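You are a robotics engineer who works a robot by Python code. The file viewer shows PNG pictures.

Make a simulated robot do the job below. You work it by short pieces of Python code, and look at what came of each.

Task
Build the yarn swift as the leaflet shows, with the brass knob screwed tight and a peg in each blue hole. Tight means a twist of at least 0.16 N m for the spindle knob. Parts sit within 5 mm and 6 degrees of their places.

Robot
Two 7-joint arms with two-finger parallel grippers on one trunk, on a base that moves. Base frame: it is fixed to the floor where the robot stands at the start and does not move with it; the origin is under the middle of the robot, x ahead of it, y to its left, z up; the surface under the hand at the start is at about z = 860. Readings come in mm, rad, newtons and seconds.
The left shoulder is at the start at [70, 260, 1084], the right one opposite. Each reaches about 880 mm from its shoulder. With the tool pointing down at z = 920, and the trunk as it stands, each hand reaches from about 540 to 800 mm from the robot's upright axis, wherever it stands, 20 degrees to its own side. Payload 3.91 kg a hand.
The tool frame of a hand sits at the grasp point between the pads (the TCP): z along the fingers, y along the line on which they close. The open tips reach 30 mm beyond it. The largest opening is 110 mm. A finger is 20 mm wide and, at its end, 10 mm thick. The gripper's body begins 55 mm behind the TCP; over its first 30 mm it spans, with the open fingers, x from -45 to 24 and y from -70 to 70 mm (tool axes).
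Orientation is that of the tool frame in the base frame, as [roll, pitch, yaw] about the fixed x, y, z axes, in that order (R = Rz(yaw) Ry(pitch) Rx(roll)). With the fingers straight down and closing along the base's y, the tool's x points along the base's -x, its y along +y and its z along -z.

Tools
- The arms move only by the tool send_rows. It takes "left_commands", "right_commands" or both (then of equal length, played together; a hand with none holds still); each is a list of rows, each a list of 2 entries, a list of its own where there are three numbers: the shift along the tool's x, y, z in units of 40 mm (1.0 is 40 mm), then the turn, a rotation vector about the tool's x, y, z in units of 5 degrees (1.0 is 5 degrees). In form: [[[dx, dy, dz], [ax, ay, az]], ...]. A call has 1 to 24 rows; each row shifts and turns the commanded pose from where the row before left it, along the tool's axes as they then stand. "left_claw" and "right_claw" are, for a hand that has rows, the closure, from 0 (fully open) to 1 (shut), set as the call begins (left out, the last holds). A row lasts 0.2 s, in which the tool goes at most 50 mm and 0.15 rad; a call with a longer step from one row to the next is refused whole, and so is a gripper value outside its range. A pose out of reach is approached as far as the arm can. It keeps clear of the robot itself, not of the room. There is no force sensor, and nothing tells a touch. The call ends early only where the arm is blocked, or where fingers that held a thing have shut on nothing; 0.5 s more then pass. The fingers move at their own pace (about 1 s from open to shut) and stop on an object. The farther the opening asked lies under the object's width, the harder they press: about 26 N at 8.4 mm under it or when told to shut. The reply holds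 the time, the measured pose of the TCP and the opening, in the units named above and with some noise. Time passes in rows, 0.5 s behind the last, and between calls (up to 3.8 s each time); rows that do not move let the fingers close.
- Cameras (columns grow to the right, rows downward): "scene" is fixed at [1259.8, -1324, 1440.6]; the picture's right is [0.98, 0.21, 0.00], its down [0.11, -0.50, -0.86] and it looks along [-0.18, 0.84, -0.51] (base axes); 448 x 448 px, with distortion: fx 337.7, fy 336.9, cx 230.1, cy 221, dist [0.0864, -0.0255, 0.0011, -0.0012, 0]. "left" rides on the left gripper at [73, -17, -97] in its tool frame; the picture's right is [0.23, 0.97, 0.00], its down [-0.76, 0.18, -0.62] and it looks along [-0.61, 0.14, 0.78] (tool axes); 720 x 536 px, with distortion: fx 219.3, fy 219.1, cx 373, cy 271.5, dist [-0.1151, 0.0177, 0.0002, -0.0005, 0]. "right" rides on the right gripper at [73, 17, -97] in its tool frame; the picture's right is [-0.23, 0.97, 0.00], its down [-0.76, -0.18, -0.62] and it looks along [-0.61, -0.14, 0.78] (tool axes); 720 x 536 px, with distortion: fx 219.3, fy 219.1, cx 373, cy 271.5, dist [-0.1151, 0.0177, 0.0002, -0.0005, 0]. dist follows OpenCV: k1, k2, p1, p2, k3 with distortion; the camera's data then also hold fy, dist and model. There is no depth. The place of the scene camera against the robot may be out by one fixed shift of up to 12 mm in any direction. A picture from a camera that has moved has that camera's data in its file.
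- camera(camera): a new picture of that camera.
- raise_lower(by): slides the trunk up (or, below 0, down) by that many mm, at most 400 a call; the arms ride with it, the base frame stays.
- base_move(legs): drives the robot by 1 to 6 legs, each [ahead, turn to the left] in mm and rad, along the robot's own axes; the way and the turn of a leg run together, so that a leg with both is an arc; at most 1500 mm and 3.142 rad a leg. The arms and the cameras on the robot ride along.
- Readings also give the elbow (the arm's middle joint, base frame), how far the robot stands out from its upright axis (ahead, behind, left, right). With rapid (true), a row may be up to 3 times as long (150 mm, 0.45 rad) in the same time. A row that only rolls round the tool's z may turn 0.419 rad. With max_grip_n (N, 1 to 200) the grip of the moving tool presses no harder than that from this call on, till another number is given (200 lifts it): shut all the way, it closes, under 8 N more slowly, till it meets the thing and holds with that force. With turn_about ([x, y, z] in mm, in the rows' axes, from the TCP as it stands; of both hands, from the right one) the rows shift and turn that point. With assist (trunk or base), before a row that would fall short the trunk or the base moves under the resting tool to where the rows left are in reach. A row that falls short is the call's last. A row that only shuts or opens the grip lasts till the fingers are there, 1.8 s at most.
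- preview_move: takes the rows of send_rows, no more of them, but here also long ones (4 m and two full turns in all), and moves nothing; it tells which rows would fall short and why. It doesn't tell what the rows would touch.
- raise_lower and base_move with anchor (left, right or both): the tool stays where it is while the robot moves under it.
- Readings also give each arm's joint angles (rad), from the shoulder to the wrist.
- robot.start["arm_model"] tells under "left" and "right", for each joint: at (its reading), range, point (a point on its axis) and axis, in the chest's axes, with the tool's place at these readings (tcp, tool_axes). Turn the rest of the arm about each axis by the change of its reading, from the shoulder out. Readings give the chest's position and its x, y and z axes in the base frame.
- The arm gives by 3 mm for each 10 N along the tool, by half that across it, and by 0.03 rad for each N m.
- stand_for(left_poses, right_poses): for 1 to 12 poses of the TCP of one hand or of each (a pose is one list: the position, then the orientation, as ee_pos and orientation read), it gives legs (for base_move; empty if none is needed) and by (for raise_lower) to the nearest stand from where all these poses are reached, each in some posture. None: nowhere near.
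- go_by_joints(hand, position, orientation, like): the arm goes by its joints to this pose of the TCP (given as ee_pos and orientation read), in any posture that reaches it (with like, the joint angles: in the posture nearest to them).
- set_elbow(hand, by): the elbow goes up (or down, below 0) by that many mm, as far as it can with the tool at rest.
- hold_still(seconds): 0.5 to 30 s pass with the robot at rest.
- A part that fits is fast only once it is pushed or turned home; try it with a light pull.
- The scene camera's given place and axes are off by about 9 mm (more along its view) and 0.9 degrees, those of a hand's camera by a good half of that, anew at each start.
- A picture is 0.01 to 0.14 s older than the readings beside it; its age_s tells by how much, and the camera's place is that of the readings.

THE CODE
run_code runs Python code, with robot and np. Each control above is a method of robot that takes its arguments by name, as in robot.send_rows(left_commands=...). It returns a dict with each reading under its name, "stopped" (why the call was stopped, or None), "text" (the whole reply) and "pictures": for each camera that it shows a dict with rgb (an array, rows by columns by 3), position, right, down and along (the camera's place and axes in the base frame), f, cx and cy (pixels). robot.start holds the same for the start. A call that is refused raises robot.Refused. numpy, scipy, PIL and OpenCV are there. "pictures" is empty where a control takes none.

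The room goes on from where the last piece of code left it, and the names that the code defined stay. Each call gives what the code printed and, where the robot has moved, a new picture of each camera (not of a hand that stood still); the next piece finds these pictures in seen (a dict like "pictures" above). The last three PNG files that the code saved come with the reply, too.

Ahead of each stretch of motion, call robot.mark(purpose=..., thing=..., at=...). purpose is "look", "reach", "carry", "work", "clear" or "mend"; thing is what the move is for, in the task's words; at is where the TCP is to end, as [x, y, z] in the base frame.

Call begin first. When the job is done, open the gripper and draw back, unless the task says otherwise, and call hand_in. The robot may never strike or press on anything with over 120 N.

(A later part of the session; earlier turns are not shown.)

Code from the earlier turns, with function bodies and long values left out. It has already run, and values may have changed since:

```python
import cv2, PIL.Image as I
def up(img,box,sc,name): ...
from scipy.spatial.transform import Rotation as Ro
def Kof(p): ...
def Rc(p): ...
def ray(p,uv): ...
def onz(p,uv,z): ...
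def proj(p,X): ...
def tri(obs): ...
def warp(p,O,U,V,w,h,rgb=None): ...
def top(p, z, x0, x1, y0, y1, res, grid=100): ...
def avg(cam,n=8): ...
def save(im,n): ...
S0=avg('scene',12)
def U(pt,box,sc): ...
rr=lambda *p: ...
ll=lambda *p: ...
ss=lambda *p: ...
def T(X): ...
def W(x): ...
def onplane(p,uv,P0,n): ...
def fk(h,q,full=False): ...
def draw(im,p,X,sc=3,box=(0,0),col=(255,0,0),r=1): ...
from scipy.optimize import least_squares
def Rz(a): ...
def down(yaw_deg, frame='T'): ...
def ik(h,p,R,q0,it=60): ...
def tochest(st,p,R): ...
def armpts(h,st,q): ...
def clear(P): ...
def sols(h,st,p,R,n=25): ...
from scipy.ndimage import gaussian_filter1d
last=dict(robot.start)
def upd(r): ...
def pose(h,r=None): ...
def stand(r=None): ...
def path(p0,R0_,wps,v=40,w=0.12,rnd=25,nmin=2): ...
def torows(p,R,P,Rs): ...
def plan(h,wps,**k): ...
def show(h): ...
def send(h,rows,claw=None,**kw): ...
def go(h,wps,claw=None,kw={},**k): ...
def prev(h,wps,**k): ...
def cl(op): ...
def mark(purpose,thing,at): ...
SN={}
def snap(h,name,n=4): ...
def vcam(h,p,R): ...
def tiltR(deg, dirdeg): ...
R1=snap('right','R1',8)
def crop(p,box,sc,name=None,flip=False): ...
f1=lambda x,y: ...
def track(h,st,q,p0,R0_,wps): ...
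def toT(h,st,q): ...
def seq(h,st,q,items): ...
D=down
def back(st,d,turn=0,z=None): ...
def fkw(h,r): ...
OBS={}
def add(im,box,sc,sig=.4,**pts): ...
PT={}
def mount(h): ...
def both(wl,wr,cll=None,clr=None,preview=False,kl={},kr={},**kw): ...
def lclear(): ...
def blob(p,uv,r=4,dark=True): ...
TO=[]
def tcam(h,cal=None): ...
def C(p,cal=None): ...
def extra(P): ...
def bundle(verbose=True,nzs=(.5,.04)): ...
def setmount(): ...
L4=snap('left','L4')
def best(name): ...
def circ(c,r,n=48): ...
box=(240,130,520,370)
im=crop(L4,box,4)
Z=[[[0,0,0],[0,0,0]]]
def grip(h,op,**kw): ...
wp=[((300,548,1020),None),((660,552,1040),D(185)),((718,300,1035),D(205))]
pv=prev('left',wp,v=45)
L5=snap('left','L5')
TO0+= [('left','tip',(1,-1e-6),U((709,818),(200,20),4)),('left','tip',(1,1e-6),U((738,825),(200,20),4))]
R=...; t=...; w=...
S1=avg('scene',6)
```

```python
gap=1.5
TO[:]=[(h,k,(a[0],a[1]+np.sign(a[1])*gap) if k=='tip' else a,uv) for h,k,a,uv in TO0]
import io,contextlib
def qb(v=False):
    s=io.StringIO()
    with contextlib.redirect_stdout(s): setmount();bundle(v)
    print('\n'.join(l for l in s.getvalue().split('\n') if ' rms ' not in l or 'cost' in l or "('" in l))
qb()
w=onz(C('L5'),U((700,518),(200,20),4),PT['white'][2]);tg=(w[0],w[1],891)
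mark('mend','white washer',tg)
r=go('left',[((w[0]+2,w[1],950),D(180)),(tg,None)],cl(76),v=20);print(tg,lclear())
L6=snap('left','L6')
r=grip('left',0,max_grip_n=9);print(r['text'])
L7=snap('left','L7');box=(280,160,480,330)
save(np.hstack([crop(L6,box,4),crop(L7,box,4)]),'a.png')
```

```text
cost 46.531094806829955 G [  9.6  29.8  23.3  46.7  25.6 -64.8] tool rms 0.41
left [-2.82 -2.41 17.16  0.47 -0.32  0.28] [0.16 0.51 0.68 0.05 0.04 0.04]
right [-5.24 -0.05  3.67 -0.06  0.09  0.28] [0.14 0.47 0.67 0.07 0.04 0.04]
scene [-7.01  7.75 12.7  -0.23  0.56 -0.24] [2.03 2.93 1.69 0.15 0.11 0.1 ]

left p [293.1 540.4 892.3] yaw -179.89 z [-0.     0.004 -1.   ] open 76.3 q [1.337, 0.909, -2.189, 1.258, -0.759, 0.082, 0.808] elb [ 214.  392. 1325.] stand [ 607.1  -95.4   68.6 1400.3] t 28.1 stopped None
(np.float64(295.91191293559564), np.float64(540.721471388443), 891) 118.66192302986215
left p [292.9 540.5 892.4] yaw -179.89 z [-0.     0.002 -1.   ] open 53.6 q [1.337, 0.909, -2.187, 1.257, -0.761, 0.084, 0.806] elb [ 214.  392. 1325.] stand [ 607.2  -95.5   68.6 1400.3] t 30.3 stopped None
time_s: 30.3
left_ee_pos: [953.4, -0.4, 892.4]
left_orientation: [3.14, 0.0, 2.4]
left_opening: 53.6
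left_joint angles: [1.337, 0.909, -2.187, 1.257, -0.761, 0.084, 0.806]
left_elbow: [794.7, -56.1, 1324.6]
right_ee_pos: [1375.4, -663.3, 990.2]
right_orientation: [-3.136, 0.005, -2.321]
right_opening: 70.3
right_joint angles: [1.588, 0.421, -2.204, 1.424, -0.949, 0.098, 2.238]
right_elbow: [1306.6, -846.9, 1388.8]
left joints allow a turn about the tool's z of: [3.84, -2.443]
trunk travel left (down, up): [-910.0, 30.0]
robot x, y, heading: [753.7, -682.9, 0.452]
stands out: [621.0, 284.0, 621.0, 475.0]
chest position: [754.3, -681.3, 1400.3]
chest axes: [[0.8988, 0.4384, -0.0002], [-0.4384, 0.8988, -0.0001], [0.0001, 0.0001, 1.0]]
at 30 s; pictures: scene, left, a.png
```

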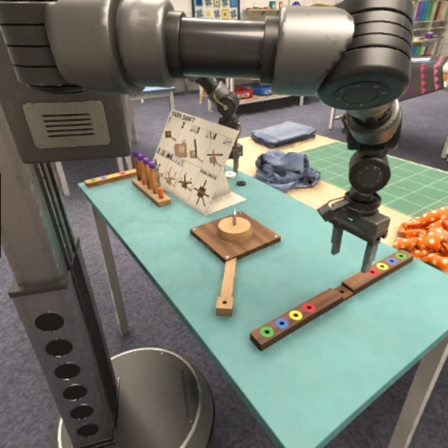

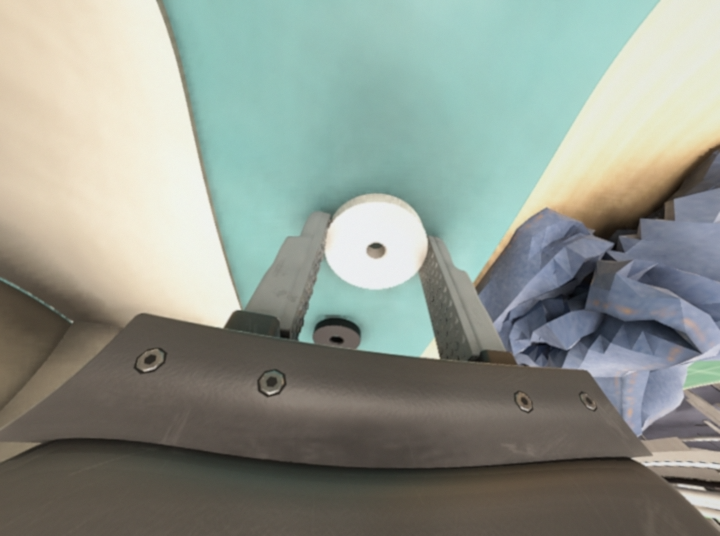

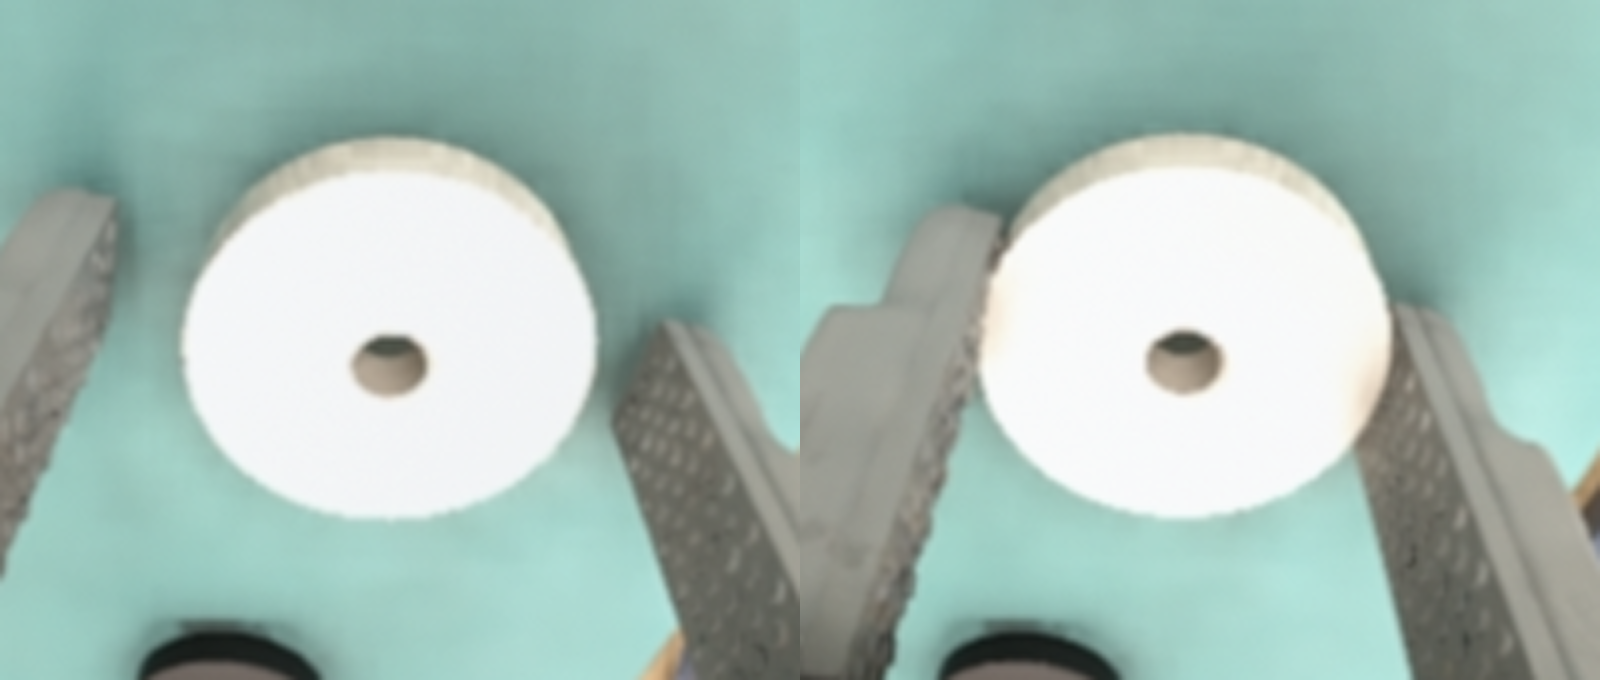

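```python
def rel(h,d,n=2,rot=0,claw=None,**kw):
    p,R=pose(h);f=np.arange(1,n+1)/n
    return send(h,torows(p,R,[p+np.array(d,float)*a for a in f],[Rz(np.radians(rot)*a)@R for a in f]),claw,**kw)
mark('carry','white washer',(698,279,940))
r=rel('left',(0,0,10),3)
L8=snap('left','L8');save(np.hstack([crop(L7,box,4),crop(L8,box,4)]),'a.png')
```

```text
left p [294.8 540.3 901.2] yaw -179.89 z [-0.     0.004 -1.   ] open 53.6 q [1.36, 0.923, -2.183, 1.283, -0.784, 0.077, 0.808] elb [ 210.  393. 1328.] stand [ 607.1  -95.4   68.6 1400.3] t 31.2 stopped None
at 31 s; pictures: scene, left, a.png
```

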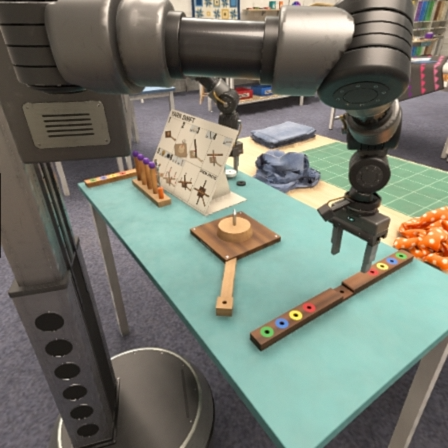

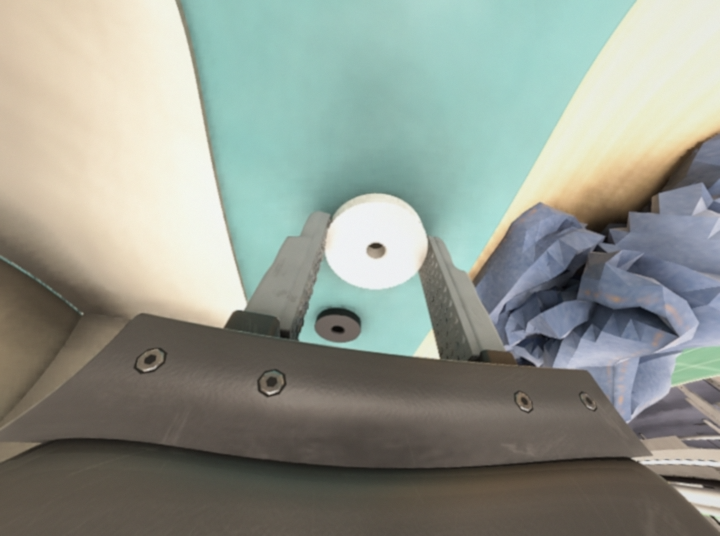

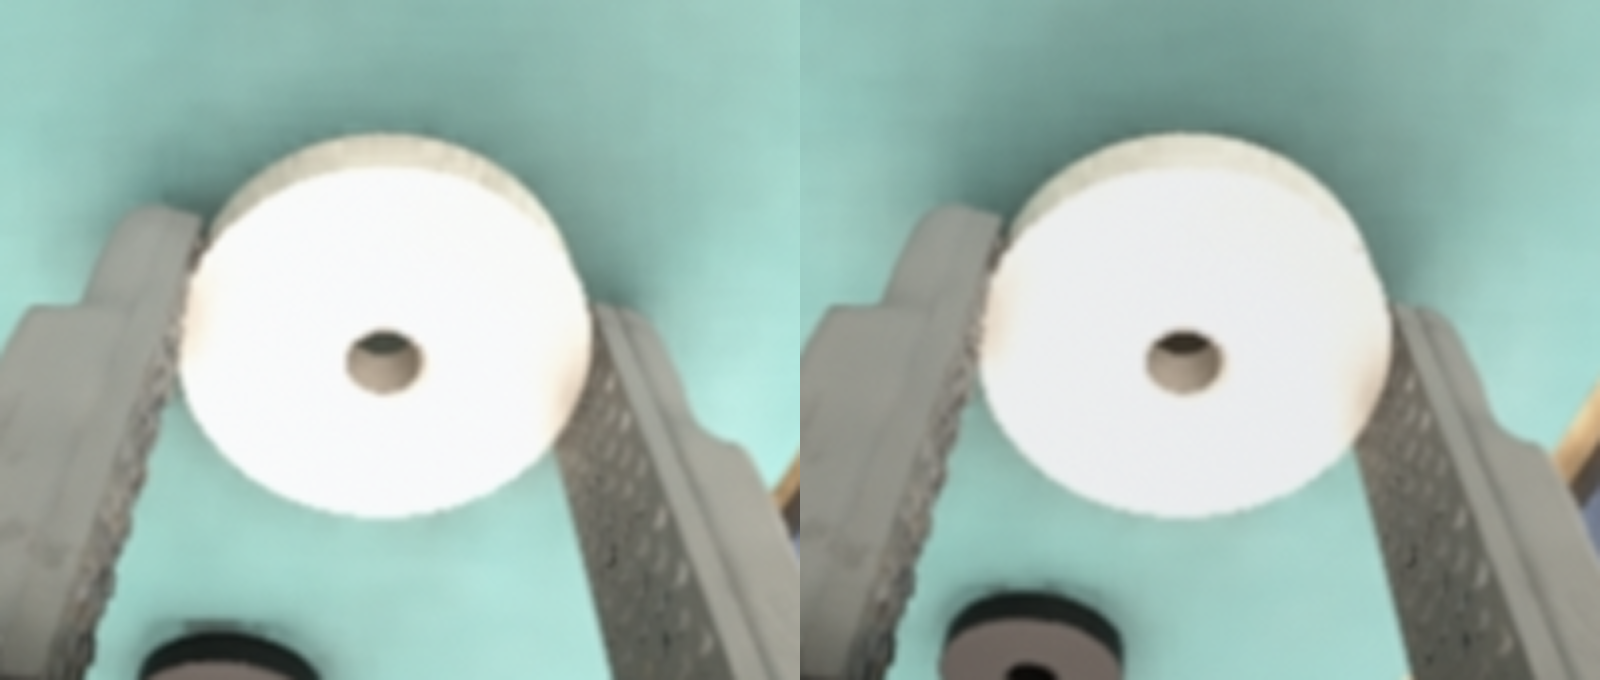

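```python
wp=[((310,548,950),None),((650,552,1010),D(185)),((718,300,1030),D(205))]
seq('left',stand(),np.array(last['left_joint angles']),[('c',wp)])
pv=prev('left',wp,v=32)
assert 'every row' in pv['text']
r=go('left',wp,v=32)
L9=snap('left','L9');crop(L9,(200,20,560,330),4,'a.png')
```

```text
c 126 [ 1.45  0.09 -1.81  1.87 -1.37 -0.19  2.58]
22 every row is in reach
left p [ 717.   299.9 1031.5] yaw -155.2 z [ 0.002 -0.002 -1.   ] open 53.6 q [1.536, 0.075, -1.916, 1.89, -1.246, -0.141, 2.602] elb [ 528.  415. 1375.] stand [ 607.6  -95.4   68.6 1400.8] t 36.1 stopped None
at 36 s; pictures: scene, left, a.png
```

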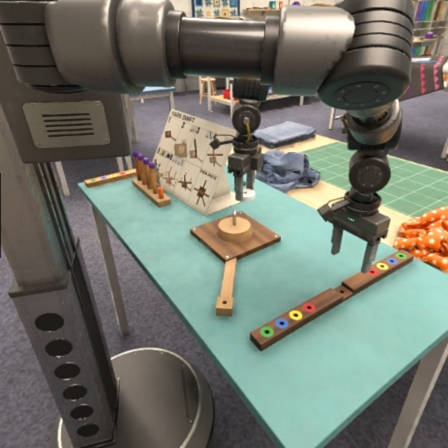

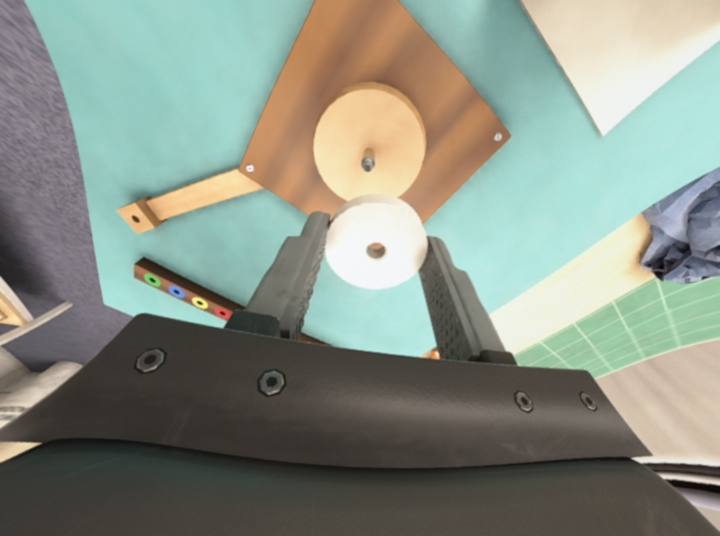

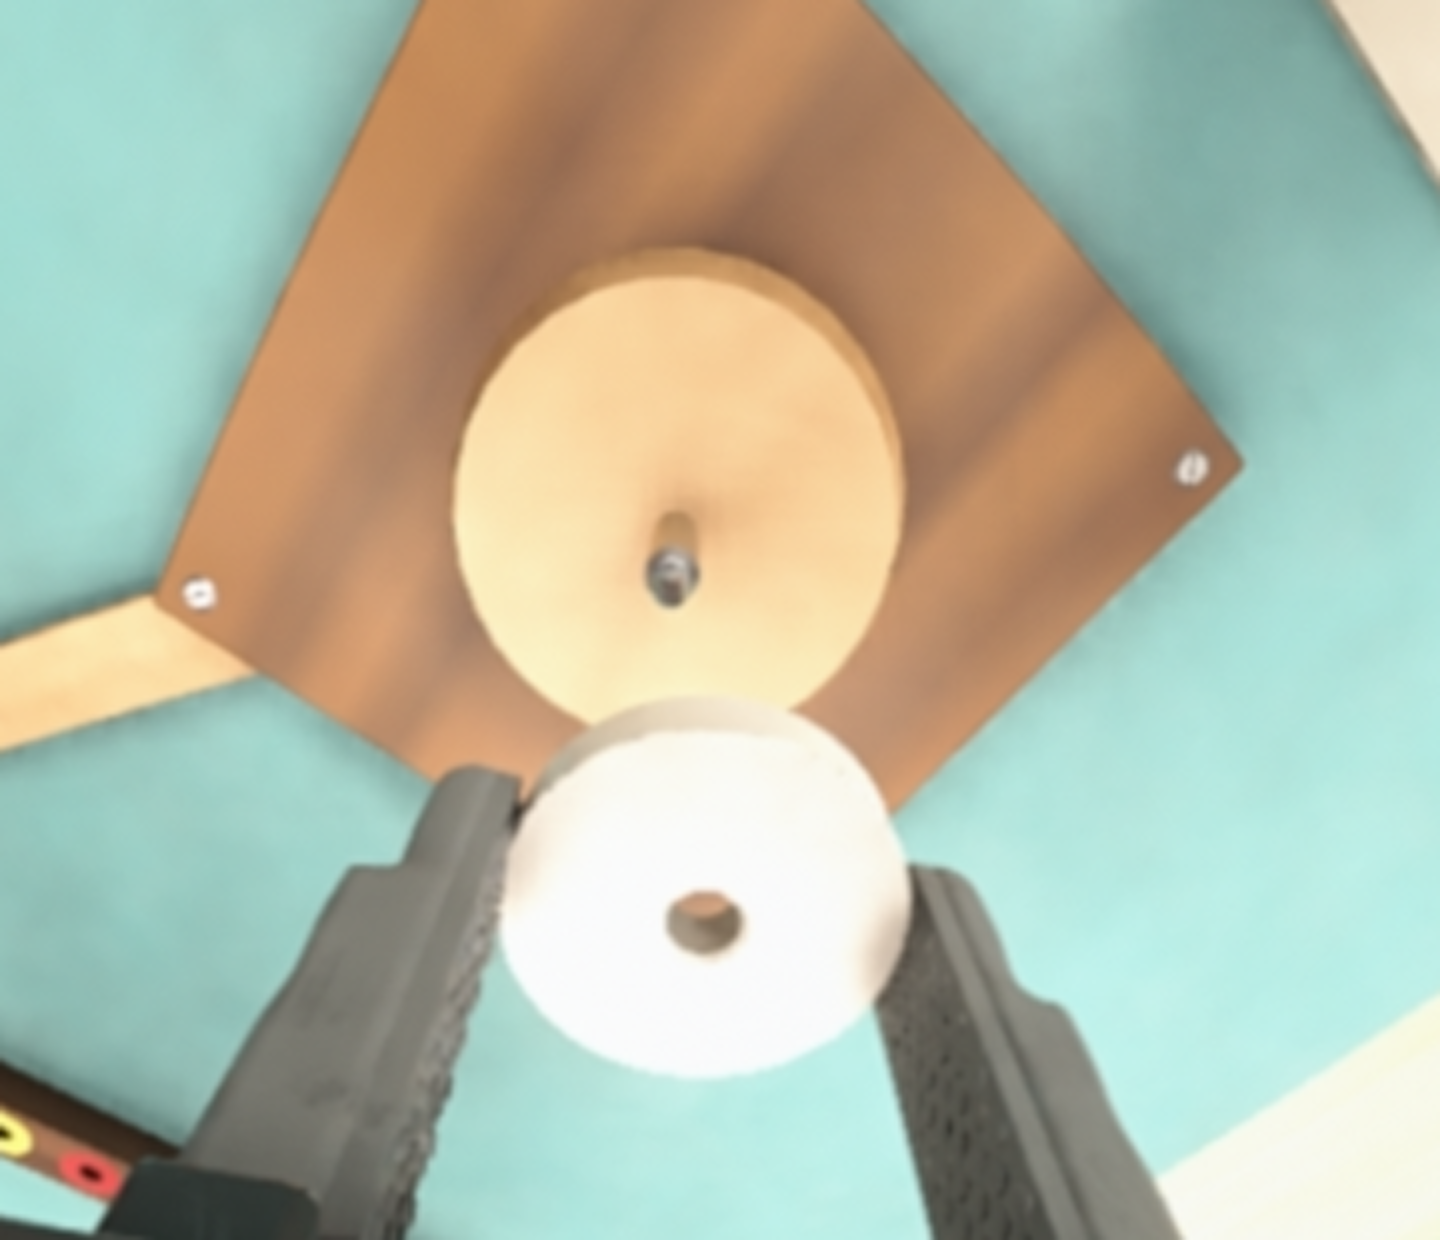

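```python
add('L9',(200,20),4,sFR=(199,593),sBL=(1192,468),tip=(671,592))
for k,uv in dict(gh=(135,218),dg1=(153,280),db1=(176,292),dy1=(200,303),dr1=(222,312.5)).items(): OBS['L9',k]=(blob(L9,uv,4),.4)
OBS['L9','footR']=(np.array([603,135.5]),1.0)
qb(['tip','sBL','sBR','sFL','sFR','gh','dc','black'])
SP=np.mean([PT[k] for k in('sBL','sBR','sFL','sFR')],0);print(SP)
def edgefit(cam,c,r,z,angs,rng_=3,chan=None,R_=np.eye(3),fixr=None):
    # strongest radial edge near a circle in plane z; returns centre, radius, residual
    for it in range(2):
        P=[]
        for a in np.radians(angs):
            d=np.array([np.cos(a),np.sin(a),0]);s=np.linspace(r-rng_,r+rng_,61);X=np.r_[c[:2],z]+s[:,None]*d
            uv=proj(cam,X).astype(np.float32);v=cv2.remap(cam['rgb'].astype(np.float32),uv[None,:,0],uv[None,:,1],cv2.INTER_CUBIC)[0]
            g=np.linalg.norm(gaussian_filter1d(v,3,axis=0,order=1,mode='nearest'),axis=1);w=np.clip(g-.7*g.max(),0,None);P.append(((w@X)/w.sum())[:2])
        P=np.array(P);s=least_squares(lambda x:np.linalg.norm(P-x[:2],axis=1)-(fixr or x[2]),np.r_[c[:2],r],loss='soft_l1',f_scale=.2);c,r=s.x[:2],(fixr or s.x[2])
    return np.r_[c,z],r,np.median(np.abs(s.fun))
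for z in(905,910,915):print('hub',edgefit(C('L9'),SP,50,z,np.arange(80,330,8),4))
def TC(name): q=tcam(SN[name]['hand']);q['rgb']=SN[name]['rgb'];return q
for z in(19,20,21):print('washer',edgefit(TC('L9'),[-2,0],28,z,np.r_[-50:50:6,130:230:6],2.5),edgefit(TC('L9'),[-2,0],5,z,np.r_[0:360:15],2))
t,R=best('L7');print(t,t[2]-PT['white'][2])
print(onz(C('L9'),U((671,592),(200,20),4),PT['tip'][2]),best('L9')[0])
save(np.hstack([crop(L9,(348,135,388,185),14),crop(R1,(95,185,135,235),14),crop(S0,(215,190,255,240),14)]),'a.png')
```

```text
cost 49.6110562294776 G [  9.6  29.7  23.3  46.7  25.6 -65. ] tool rms 0.42
left [-2.86 -2.64 16.79  0.5  -0.33  0.27] [0.16 0.51 0.67 0.05 0.04 0.04]
right [-5.23  0.04  3.53 -0.07  0.1   0.28] [0.13 0.47 0.66 0.07 0.04 0.04]
scene [-6.89  7.85 12.71 -0.24  0.58 -0.25] [1.71 2.6  1.59 0.13 0.1  0.1 ]
black [390.3 529.9 867.4] [0.6 0.4 1. ]
dc [1049.8  337.6  870.4] [0.6 0.5 1.1]
gh [931.4  81.7 884.8] [0.9 0.7 1. ]
sBL [608.  365.8 878.7] [0.4 0.4 0.9]
sBR [785.4 366.4 878.8] [0.6 0.5 0.9]
sFL [608.5 187.8 878.7] [0.8 0.5 0.9]
sFR [786.7 188.3 878.8] [0.6 0.4 0.9]
tip [697.2 277.1 958.6] [0.5 0.5 1.4]

[697.13  277.093 878.761]
hub (array([696.456, 277.02 , 905.   ]), np.float64(48.38950311285667), np.float64(0.6087399363755495))
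hub (array([695.793, 276.588, 910.   ]), np.float64(47.22883553076588), np.float64(0.5551997718661852))
hub (array([695.161, 276.082, 915.   ]), np.float64(46.05505617396202), np.float64(0.47463688487845346))
washer (array([-1.393, -0.281, 19.   ]), np.float64(28.182671442848342), np.float64(0.16185062570479225)) (array([-0.845, -0.605, 19.   ]), np.float64(5.096036525916639), np.float64(0.054011195109941124))
washer (array([-2.044, -0.098, 20.   ]), np.float64(28.46872936640092), np.float64(0.17257299853858576)) (array([-1.484, -0.434, 20.   ]), np.float64(5.14578801331385), np.float64(0.04748969355349564))
washer (array([-2.694,  0.076, 21.   ]), np.float64(28.751414789902093), np.float64(0.17504371407945385)) (array([-2.122, -0.266, 21.   ]), np.float64(5.196097417567059), np.float64(0.045616470679723076))
[294.006 540.634 891.842] 20.43289549851579
[697.177 277.053 958.603] [ 716.925  299.888 1032.444]
at 36 s; pictures: a.png
```

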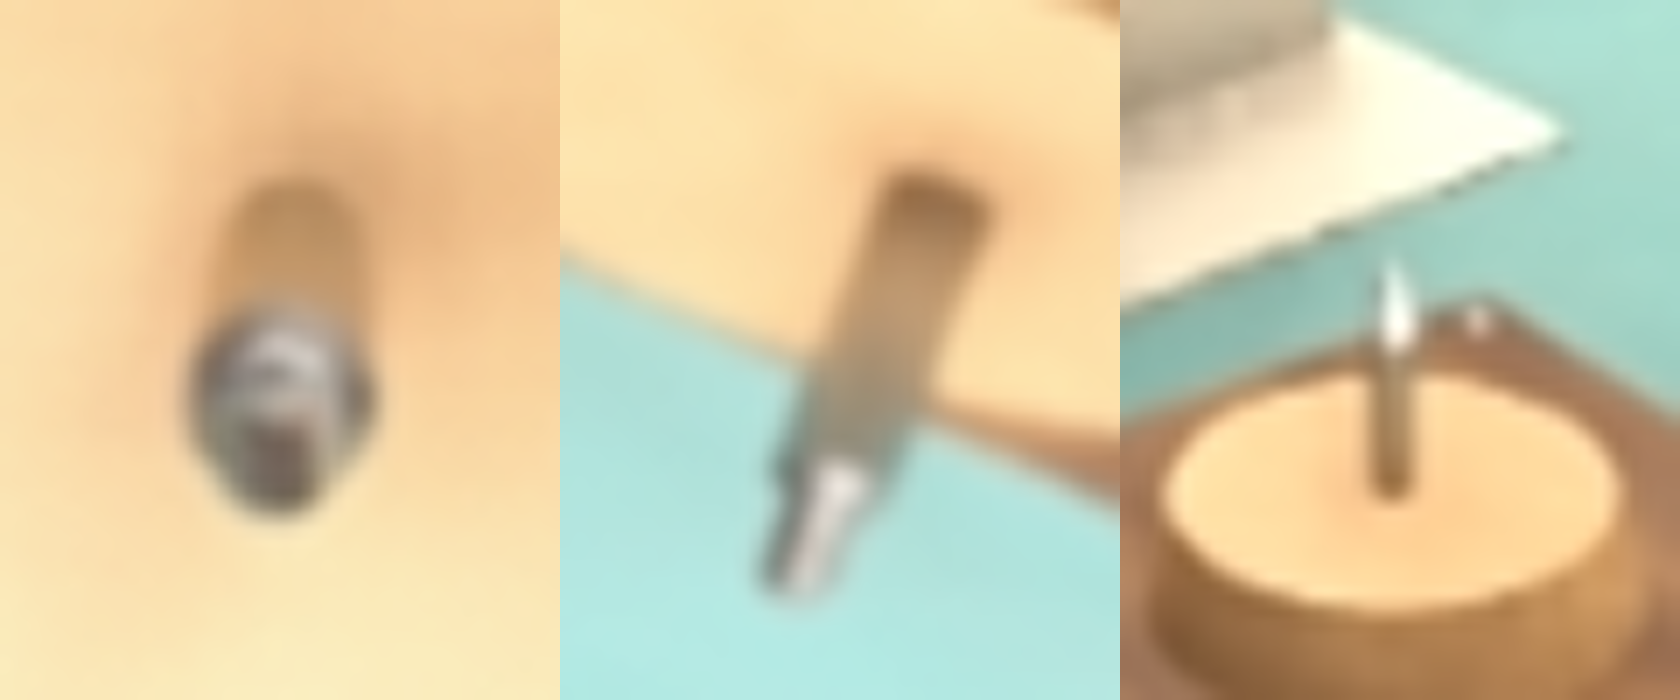

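```python
def gob(name,wps,claw=None,kw={},**k):
    h=SN[name]['hand'];p,R=best(name);return send(h,torows(p,R,*path(p,R,wps,**k)),claw,**kw)
SP=np.array([697.15,277.1,0]);Rw=D(205);xy=SP-Rw@[-1.5,-.3,0]
r=gob('L9',[(xy+[0,0,1003],Rw),(xy+[0,0,981],None)],v=12,rnd=4)
L10=snap('left','L10');print(xy,best('L10')[0])
box=(310,180,440,300);im=crop(L10,box,8);draw(im,C('L10'),circ(SP+[0,0,958.6],2.3,16),8,box);save(im,'a.png')
```

```text
left p [695.5 276.8 980.6] yaw -154.79 z [ 0.002 -0.003 -1.   ] open 53.6 q [1.419, 0.08, -1.979, 1.906, -1.216, -0.278, 2.62] elb [ 524.  412. 1332.] stand [ 607.5  -95.5   68.6 1400.8] t 37.8 stopped None
[695.664 276.738   0.   ] [695.839 276.226 980.946]
at 38 s; pictures: scene, left, a.png
```

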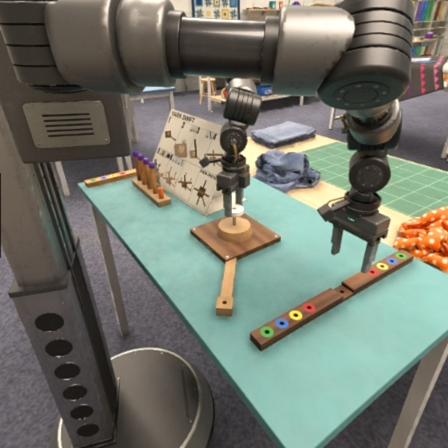

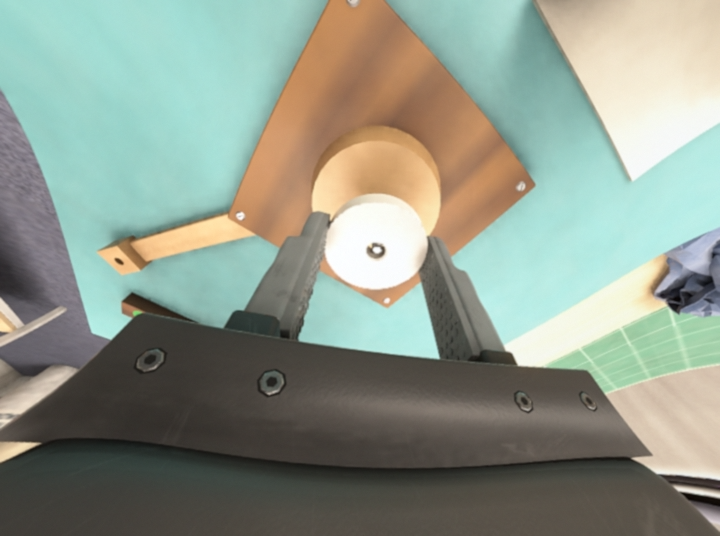

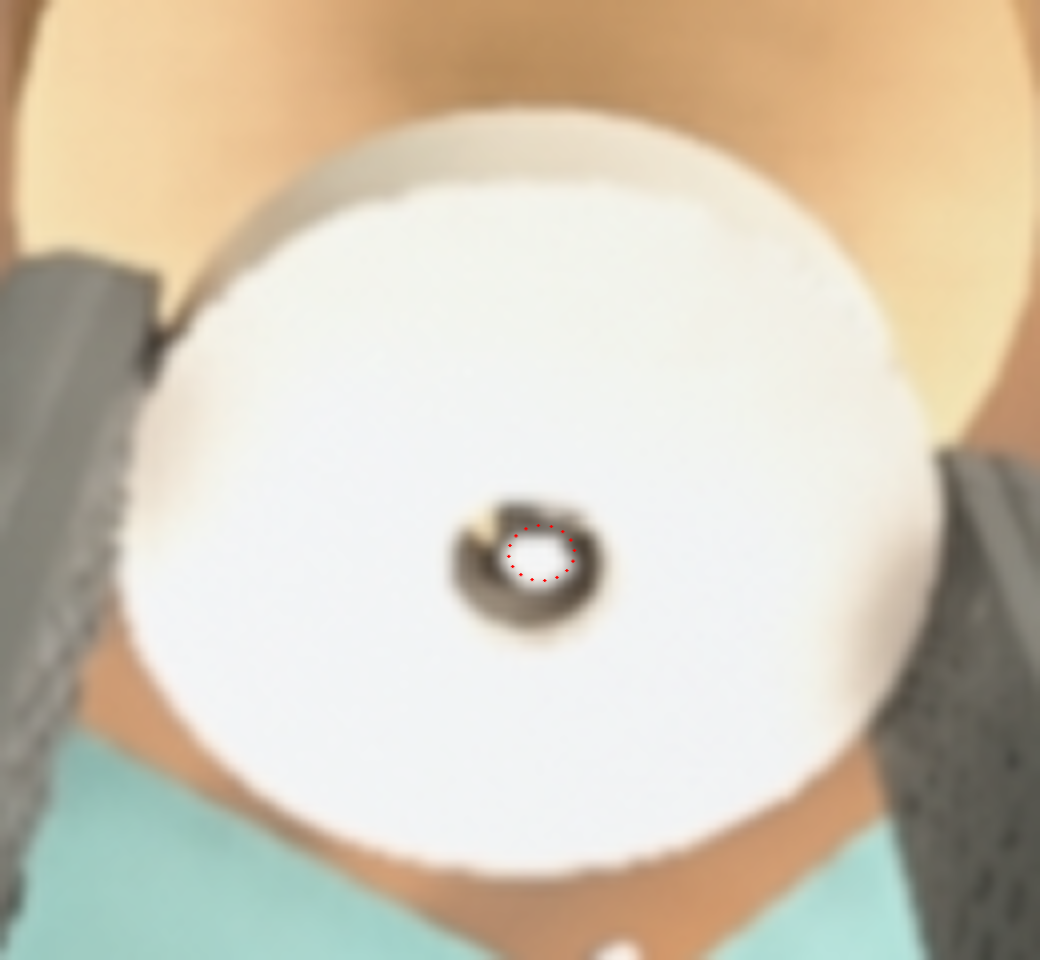

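```python
def auto(name,keys,r=4,sig=.4):
    p=SN[name]
    for k in keys:
        uv0=proj(C(name),PT[k]);uv=blob(p,uv0,r+(2 if k[0]=='s' else 0),dark=k[0]!='s');OBS[name,k]=(uv,sig);print(k,(uv-uv0).round(1),end=' ')
    print()
auto('L10',['sBL','sBR','sFR','gh']);add('L10',(310,180),8,tip=(537,561))
qb(['tip','sBL','sBR','sFL','sFR','gh'])
for z in(898,902,906):print('hub',edgefit(C('L9'),SP,49,z,np.r_[85:150:5,310:340:5],2),edgefit(C('S0'),SP,49,z,np.r_[0:360:10],6),edgefit(C('R1'),SP,49,z,np.r_[0:360:10],7),sep='\n')
box=(300,70,450,230);ims=[]
for nm in('L9','L10'):
    im=crop(SN[nm],box,5);draw(im,C(nm),circ(SP+[0,0,902],49),5,box);ims.append(im)
save(np.hstack(ims),'a.png')
```

```text
sBL [0.  0.3] sBR [-0.2  0.6] sFR [-0.4  0.1] gh [-0.4  0.2] 
cost 50.311748434348345 G [  9.6  29.7  23.3  46.7  25.6 -65. ] tool rms 0.42
left [-2.76 -2.64 16.84  0.49 -0.33  0.28] [0.16 0.5  0.67 0.05 0.04 0.04]
right [-5.23  0.03  3.53 -0.07  0.1   0.28] [0.13 0.47 0.66 0.07 0.04 0.04]
scene [-6.94  7.62 12.53 -0.23  0.57 -0.25] [1.65 2.56 1.56 0.13 0.09 0.09]
gh [931.4  81.7 884.9] [0.8 0.6 1. ]
sBL [608.  365.9 878.9] [0.4 0.4 0.9]
sBR [785.6 366.4 878.9] [0.5 0.4 0.9]
sFL [608.5 187.8 878.9] [0.8 0.4 0.9]
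sFR [786.6 188.3 878.9] [0.5 0.4 0.9]
tip [697.2 277.1 959.1] [0.5 0.4 1.2]

hub
(array([697.119, 276.766, 898.   ]), np.float64(50.44153505790138), np.float64(0.293228493444019))
(array([688.238, 282.971, 898.   ]), np.float64(48.73644815296956), np.float64(0.5988395422436703))
(array([706.108, 280.645, 898.   ]), np.float64(49.55350644597645), np.float64(0.9249122783528385))
hub
(array([696.587, 276.44 , 902.   ]), np.float64(49.497352957416126), np.float64(0.2578373444543516))
(array([691.573, 280.204, 902.   ]), np.float64(48.794305450974925), np.float64(0.2690984684551623))
(array([703.79 , 279.582, 902.   ]), np.float64(49.04457237592657), np.float64(0.1838799166281504))
hub
(array([696.046, 276.1  , 906.   ]), np.float64(48.55627354343708), np.float64(0.24132160283424042))
(array([696.994, 276.419, 906.   ]), np.float64(48.374879177764825), np.float64(0.2045924492067961))
(array([697.362, 277.055, 906.   ]), np.float64(48.31506798899796), np.float64(0.20986766593155792))
at 38 s; pictures: a.png
```

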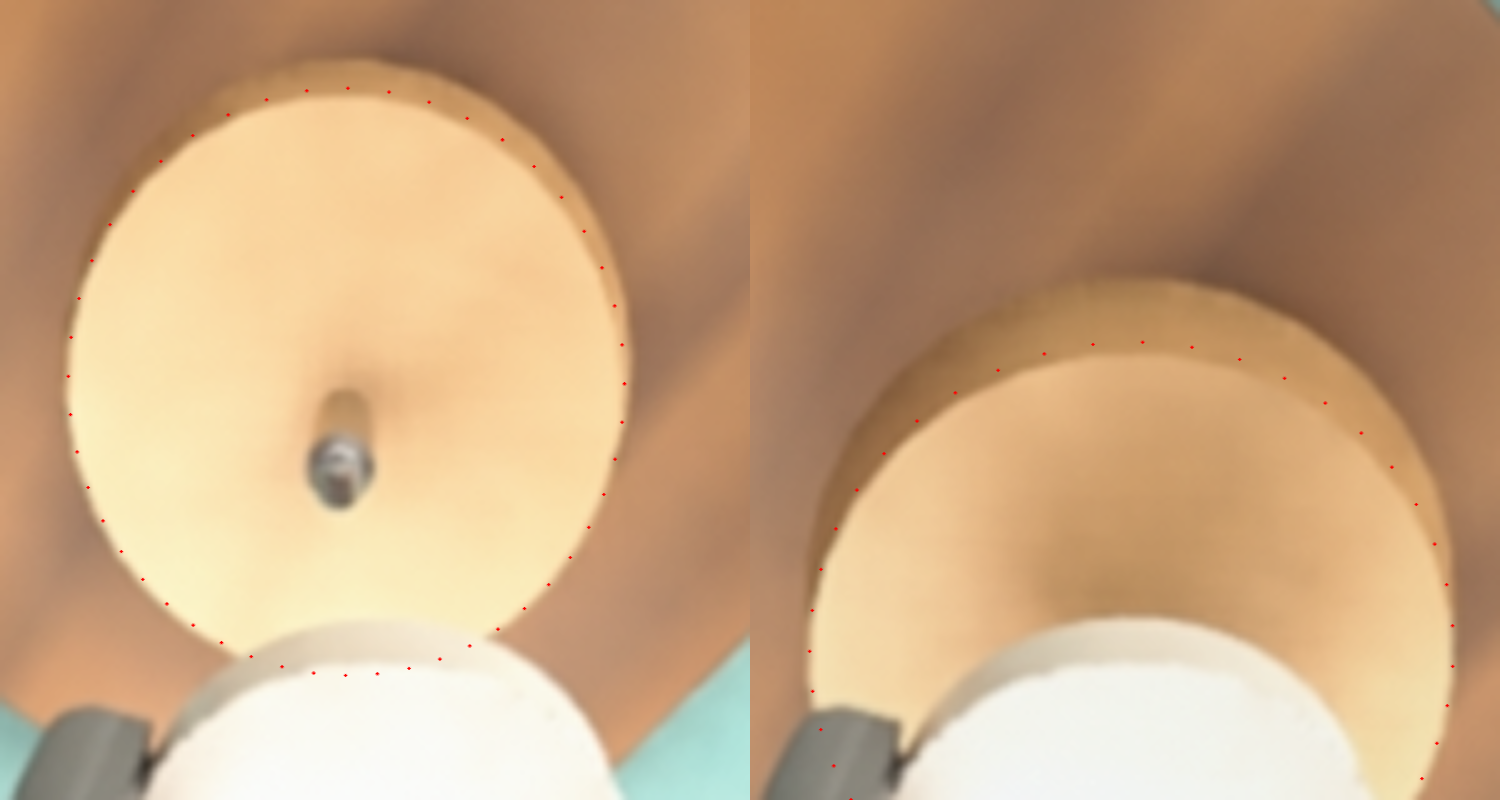

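```python
mark('carry','white washer',xy+[0,0,936])
r=gob('L10',[(xy+[0,0,975],Rw),(xy+[0,0,935.8],None)],v=9,rnd=0)
L11=snap('left','L11');print(xy,best('L11')[0])
box=(290,150,460,320);im=crop(L11,box,6)
for X in(circ(SP+[0,0,959],2.3,16),circ(SP+[0,0,906],48.4),circ(SP+[0,0,916],28)):draw(im,C('L11'),X,6,box)
save(im,'a.png')
```

```text
left p [695.7 277.6 937.2] yaw -155.25 z [ 0.002 -0.003 -1.   ] open 53.6 q [1.342, 0.07, -2.042, 1.798, -1.14, -0.326, 2.517] elb [ 524.  404. 1300.] stand [ 607.4  -96.1   68.6 1401.3] t 39.5 stopped None
[695.664 276.738   0.   ] [695.886 276.431 936.904]
at 40 s; pictures: scene, left, a.png
```

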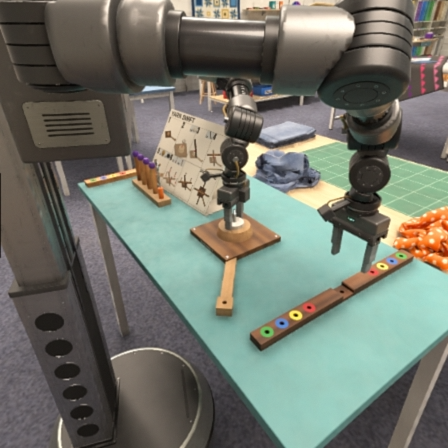

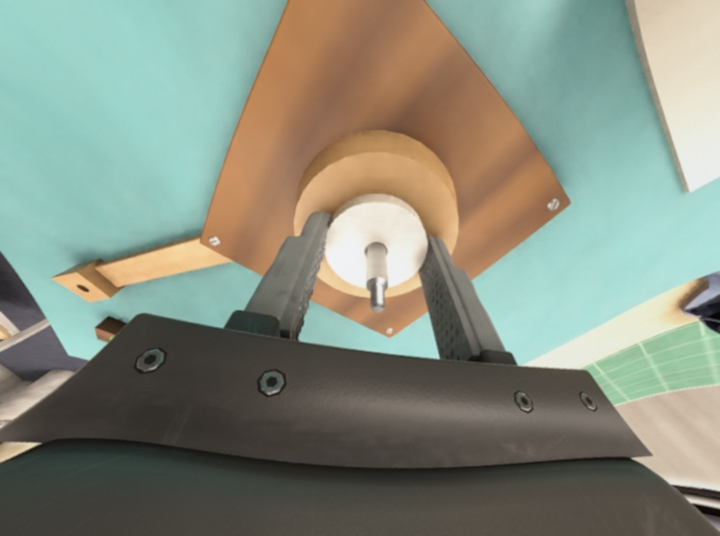

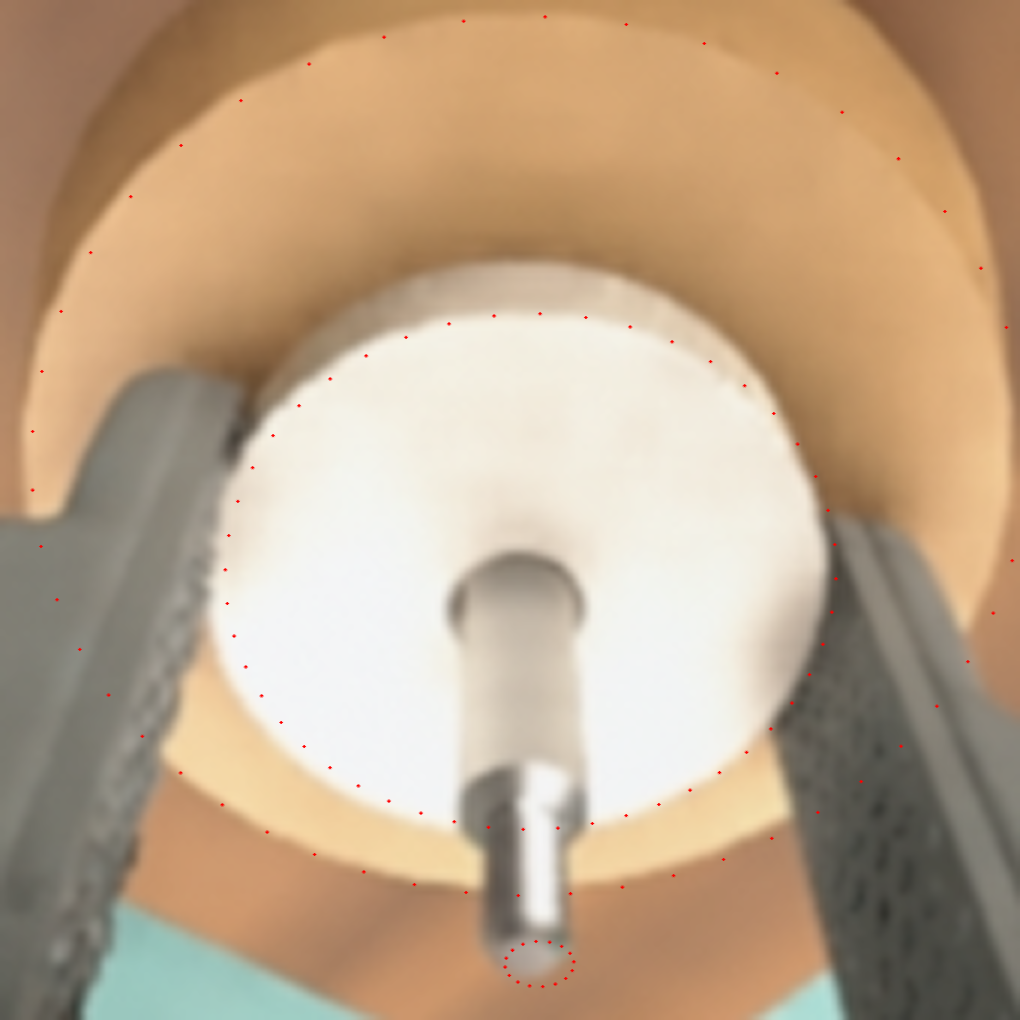

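```python
auto('L11',['sBL','sBR','sFR','gh']);add('L11',(290,150),6,tip=(528,955))
qb(['tip','lc','lr1','lr2','dc','dr1','dr2','fTL','fTR','footL'])
SP=np.r_[(np.mean([PT[k] for k in('sBL','sBR','sFL','sFR')],0)[:2]+PT['tip'][:2])/2,0];print(SP)
dl=PT['lb2']-PT['lb1'];yl=np.degrees(np.arctan2(dl[1],dl[0]));dl/=np.linalg.norm(dl);gl=PT['lc']-35*dl;print(yl,gl)
dd=PT['db2']-PT['db1'];yd=np.degrees(np.arctan2(dd[1],dd[0]));print(yd)
w1=[((696,277,1010),None),((670,400,1130),D(190)),((520,490,1180),D(165)),((250,490,1180),D(125)),((20,350,1170),D(95)),((gl[0]-15,gl[1]+10,1080),D(yl)),((gl[0],gl[1],985),None)]
w2=[((gl[0],gl[1],893),None)]
w3=[((gl[0]-10,gl[1],1000),None),((0,340,1180),None),((250,490,1185),D(130)),((520,500,1185),D(170)),((715,385,1180),D(183)),((732,280,1030),None),((732,280,946),None)]
seq('left',stand(),np.array(last['left_joint angles']),[('1',w1),('2',w2),('3',w3)])
def prevlong(h,wps):
    p,R=pose(h);Rs=[];b=R
    for _,a in wps: b=b if a is None else a;Rs.append(b)
    t=robot.preview_move(**{h+'_commands':torows(p,R,[np.array(a,float) for a,_ in wps],Rs)})['text'];print(t);return 'every row' in t
prevlong('left',w1+w2+w3)
prevlong('right',[((1050,338,892),D(yd-180)),((1050,338,1020),None),((697,277,1020),D(-87)),((697,277,946),None)])
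```

```text
sBL [-3.2 -1.2] sBR [-0.9 -0.5] sFR [-0.5 -1. ] gh [-1.4  0.2] 
cost 58.777652736188095 G [  9.6  29.7  23.3  46.7  25.6 -65. ] tool rms 0.41
left [-2.6  -2.5  16.83  0.47 -0.33  0.27] [0.16 0.5  0.66 0.05 0.04 0.04]
right [-5.23  0.06  3.52 -0.08  0.11  0.28] [0.13 0.47 0.66 0.07 0.04 0.04]
scene [-7.03  7.36 12.36 -0.2   0.57 -0.26] [1.63 2.54 1.55 0.13 0.09 0.09]
dc [1049.9  337.5  870.4] [0.5 0.5 1.1]
dr1 [1048.4  227.5  881.2] [0.5 0.4 0.9]
dr2 [1051.9  447.2  881.2] [0.6 0.6 0.9]
fTL [ 104.3  391.2 1125.6] [1.2 1.  1.6]
fTR [ 521.4  420.7 1124.3] [1.  0.5 1.6]
footL [100.2 432.6 864.2] [1.8 1.2 2.6]
lc [ 40.3 276.1 881.2] [0.4 0.5 0.9]
lr1 [ 44.2 166.3 881.3] [0.5 0.5 0.9]
lr2 [ 36.9 385.7 881.3] [0.5 0.5 0.9]
tip [697.1 277.1 959. ] [0.4 0.4 1. ]
L11 rms 0.56 [ 0.57  0.44 -0.32 -0.01 -0.05 -0.03] [('sBL', [1.0, 0.3])]

[697.189 277.054   0.   ]
91.87982274631723 [ 41.431 241.094 881.192]
89.27423853415291
   1 FAIL [ 196.  457. 1178.] [ 2.451  1.338 -2.505  1.852 -1.456  0.153 -0.227]
left hand would fall short: row 5, 6, 7, 8, 9, 10, 11 (row 5: joint 3, 5 at its end (1 is at the shoulder); short by 226.0 mm and 0.436 rad; another posture of the arm reaches the last pose; with assist the robot looks for a place from which the rows are in reach)
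right hand would fall short: row 3, 4 (row 3: the arm would meet the other arm; short by 104.0 mm and 0.017 rad; the last pose is in reach with the trunk moved by -350.0 mm; with assist the robot looks for a place from which the rows are in reach)
at 40 s; pictures: scene
```

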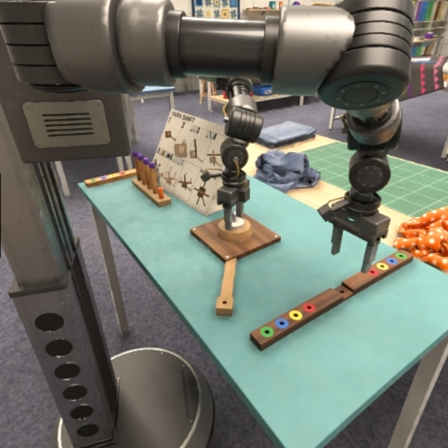

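```python
def arc(st,d,turn):
    a=np.radians(st[2]);t=np.radians(turn);c=d*np.sinc(t/2/np.pi);return np.array([st[0]+c*np.cos(a+t/2),st[1]+c*np.sin(a+t/2),st[2]+turn,st[3]])
st=stand()
ql=seq('left',st,np.array(last['left_joint angles']),[('up',[((696,277,1030),None)])])
qr=seq('right',st,np.array(last['right_joint angles']),[('d',[((1050,338,892),None),((1050,338,1020),None)])])
for d,tn in[(-150,0),(-180,0),(-130,10),(-100,20),(-70,25)]:
    s2=arc(st,d,tn);print(s2.round(),toT('left',s2,ql)[0].round(),toT('right',s2,qr)[0].round())
    seq('left',s2,ql,[('light',[((450,220,1100),D(160)),((150,215,1090),D(110)),((41,241,1050),D(92)),((41,241,892),None)]),
      ('lspin',[((30,235,1000),None),((20,190,1085),D(110)),((100,190,1090),D(160)),((250,210,1095),D(183)),((600,220,1095),None),((732,279,1030),None),((732,279,946),None)])])
    seq('right',s2,qr,[('dspin',[((697,277,1020),D(-87)),((697,277,945),None)])])
```

```text
up 172 [ 1.52  0.09 -1.93  2.   -1.26 -0.19  2.7 ]
   d 532 [ 1.64  0.44 -2.19  1.49 -0.99  0.1   2.27]
[ 553. -236.   69. 1401.] [ 641.  137. 1030.] [ 995.  198. 1020.]
   light 167 [ 1.45  1.4  -2.56  1.53 -0.47  0.02 -1.01]
   lspin 168 [ 1.36 -0.08 -1.97  1.05 -1.13  0.    1.6 ]
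   dspin 228 [ 1.4  -0.3  -2.18  0.92 -1.02  0.19  2.47]
[ 542. -264.   69. 1401.] [ 630.  109. 1030.] [ 984.  170. 1020.]
   light 167 [ 1.42  1.34 -2.5   1.47 -0.5   0.06 -0.98]
   lspin 168 [ 1.37 -0.14 -2.04  0.86 -1.11  0.12  1.5 ]
   dspin 228 [ 1.37 -0.37 -2.26  0.68 -1.01  0.33  2.36]
[ 571. -221.   79. 1401.] [ 593.  162. 1030.] [ 931.  284. 1020.]
   light 167 [ 1.35  1.23 -2.32  1.45 -0.61  0.02 -1.07]
   lspin 168 [ 1.4  -0.31 -2.16  0.94 -1.04  0.17  1.59]
   dspin 228 [ 1.43 -0.05 -2.11  1.27 -1.02  0.01  2.69]
[ 588. -194.   89. 1401.] [ 543.  187. 1030.] [ 855.  366. 1020.]
   light 167 [ 1.35  1.05 -2.26  1.39 -0.69  0.03 -1.12]
   lspin FAIL [ 730.  278. 1007.] [ 1.534 -0.391 -2.004  1.107 -1.177  0.153  1.613]
   dspin 228 [ 1.44  0.16 -2.1   1.59 -1.03 -0.14  2.92]
[ 597. -165.   94. 1401.] [ 519.  211. 1030.] [ 814.  416. 1020.]
   light 167 [ 1.35  1.   -2.23  1.39 -0.72  0.01 -1.15]
   lspin FAIL [ 722.  275. 1026.] [ 1.504 -0.391 -1.865  1.241 -1.296  0.028  1.635]
   dspin FAIL [ 706.  287. 1013.] [ 1.483  0.37  -1.885  1.857 -1.26  -0.175  2.992]
at 40 s; pictures: none, as the robot has not moved
```

```python
mark('work','white washer',xy+[0,0,935])
r=rel('left',(0,0,-2),1)
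L12=snap('left','L12',2);print(best('L12')[0])
R5=snap('right','R5');auto('R5',['dr2','dy2']);
dc=PT['dc'];tgR=np.array([dc[0]+.2,dc[1]-.1,891.7])
p,R=pose('left');a=Z*2+torows(p,R,*path(p,R,[((696,277,1030),None)],v=30))
p,R=best('R5');b=torows(p,R,*path(p,R,[(tgR,D(yd-180))],v=25,nmin=len(a)));print(len(a),len(b))
mark('clear','white washer',(696,277,1030))
r=upd(robot.send_rows(left_commands=a,right_commands=b,left_claw=cl(68)));show('left');show('right')
L13=snap('left','L13');R6=snap('right','R6');print(tgR,best('R6')[0])
box=(280,150,500,340);im=crop(R6,box,5);draw(im,C('R6'),circ(dc,5,16),5,box);save(im,'a.png')
```

```text
left p [695.8 277.5 937.2] yaw -155.2 z [ 0.002 -0.001 -1.   ] open 53.6 q [1.342, 0.068, -2.042, 1.796, -1.141, -0.328, 2.515] elb [ 525.  403. 1303.] stand [ 604.9  -96.    68.6 1400. ] t 39.9 stopped None
[695.622 276.6   936.685]
dr2 [ 0.2 -0.3] dy2 [ 0.1 -0.1] 
7 7
left p [ 696.2  274.9 1026.7] yaw -155.25 z [ 0.002  0.    -1.   ] open 67.8 q [1.541, 0.073, -1.962, 2.007, -1.223, -0.192, 2.712] elb [ 531.  416. 1374.] stand [ 606.5  -96.4   68.6 1398.9] t 41.8 stopped None
right p [1052.5  339.4  891.4] yaw -90.9 z [ 0.001 -0.001 -1.   ] open 70.3 q [1.36, 0.354, -2.173, 1.171, -0.874, 0.059, 2.114] elb [1099.  165. 1305.] stand [ 606.5  -96.4   68.6 1398.9] t 41.8 stopped None
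[1050.15   337.368  891.7  ] [1051.777  338.819  891.538]
at 42 s; pictures: scene, right, left, a.png
```

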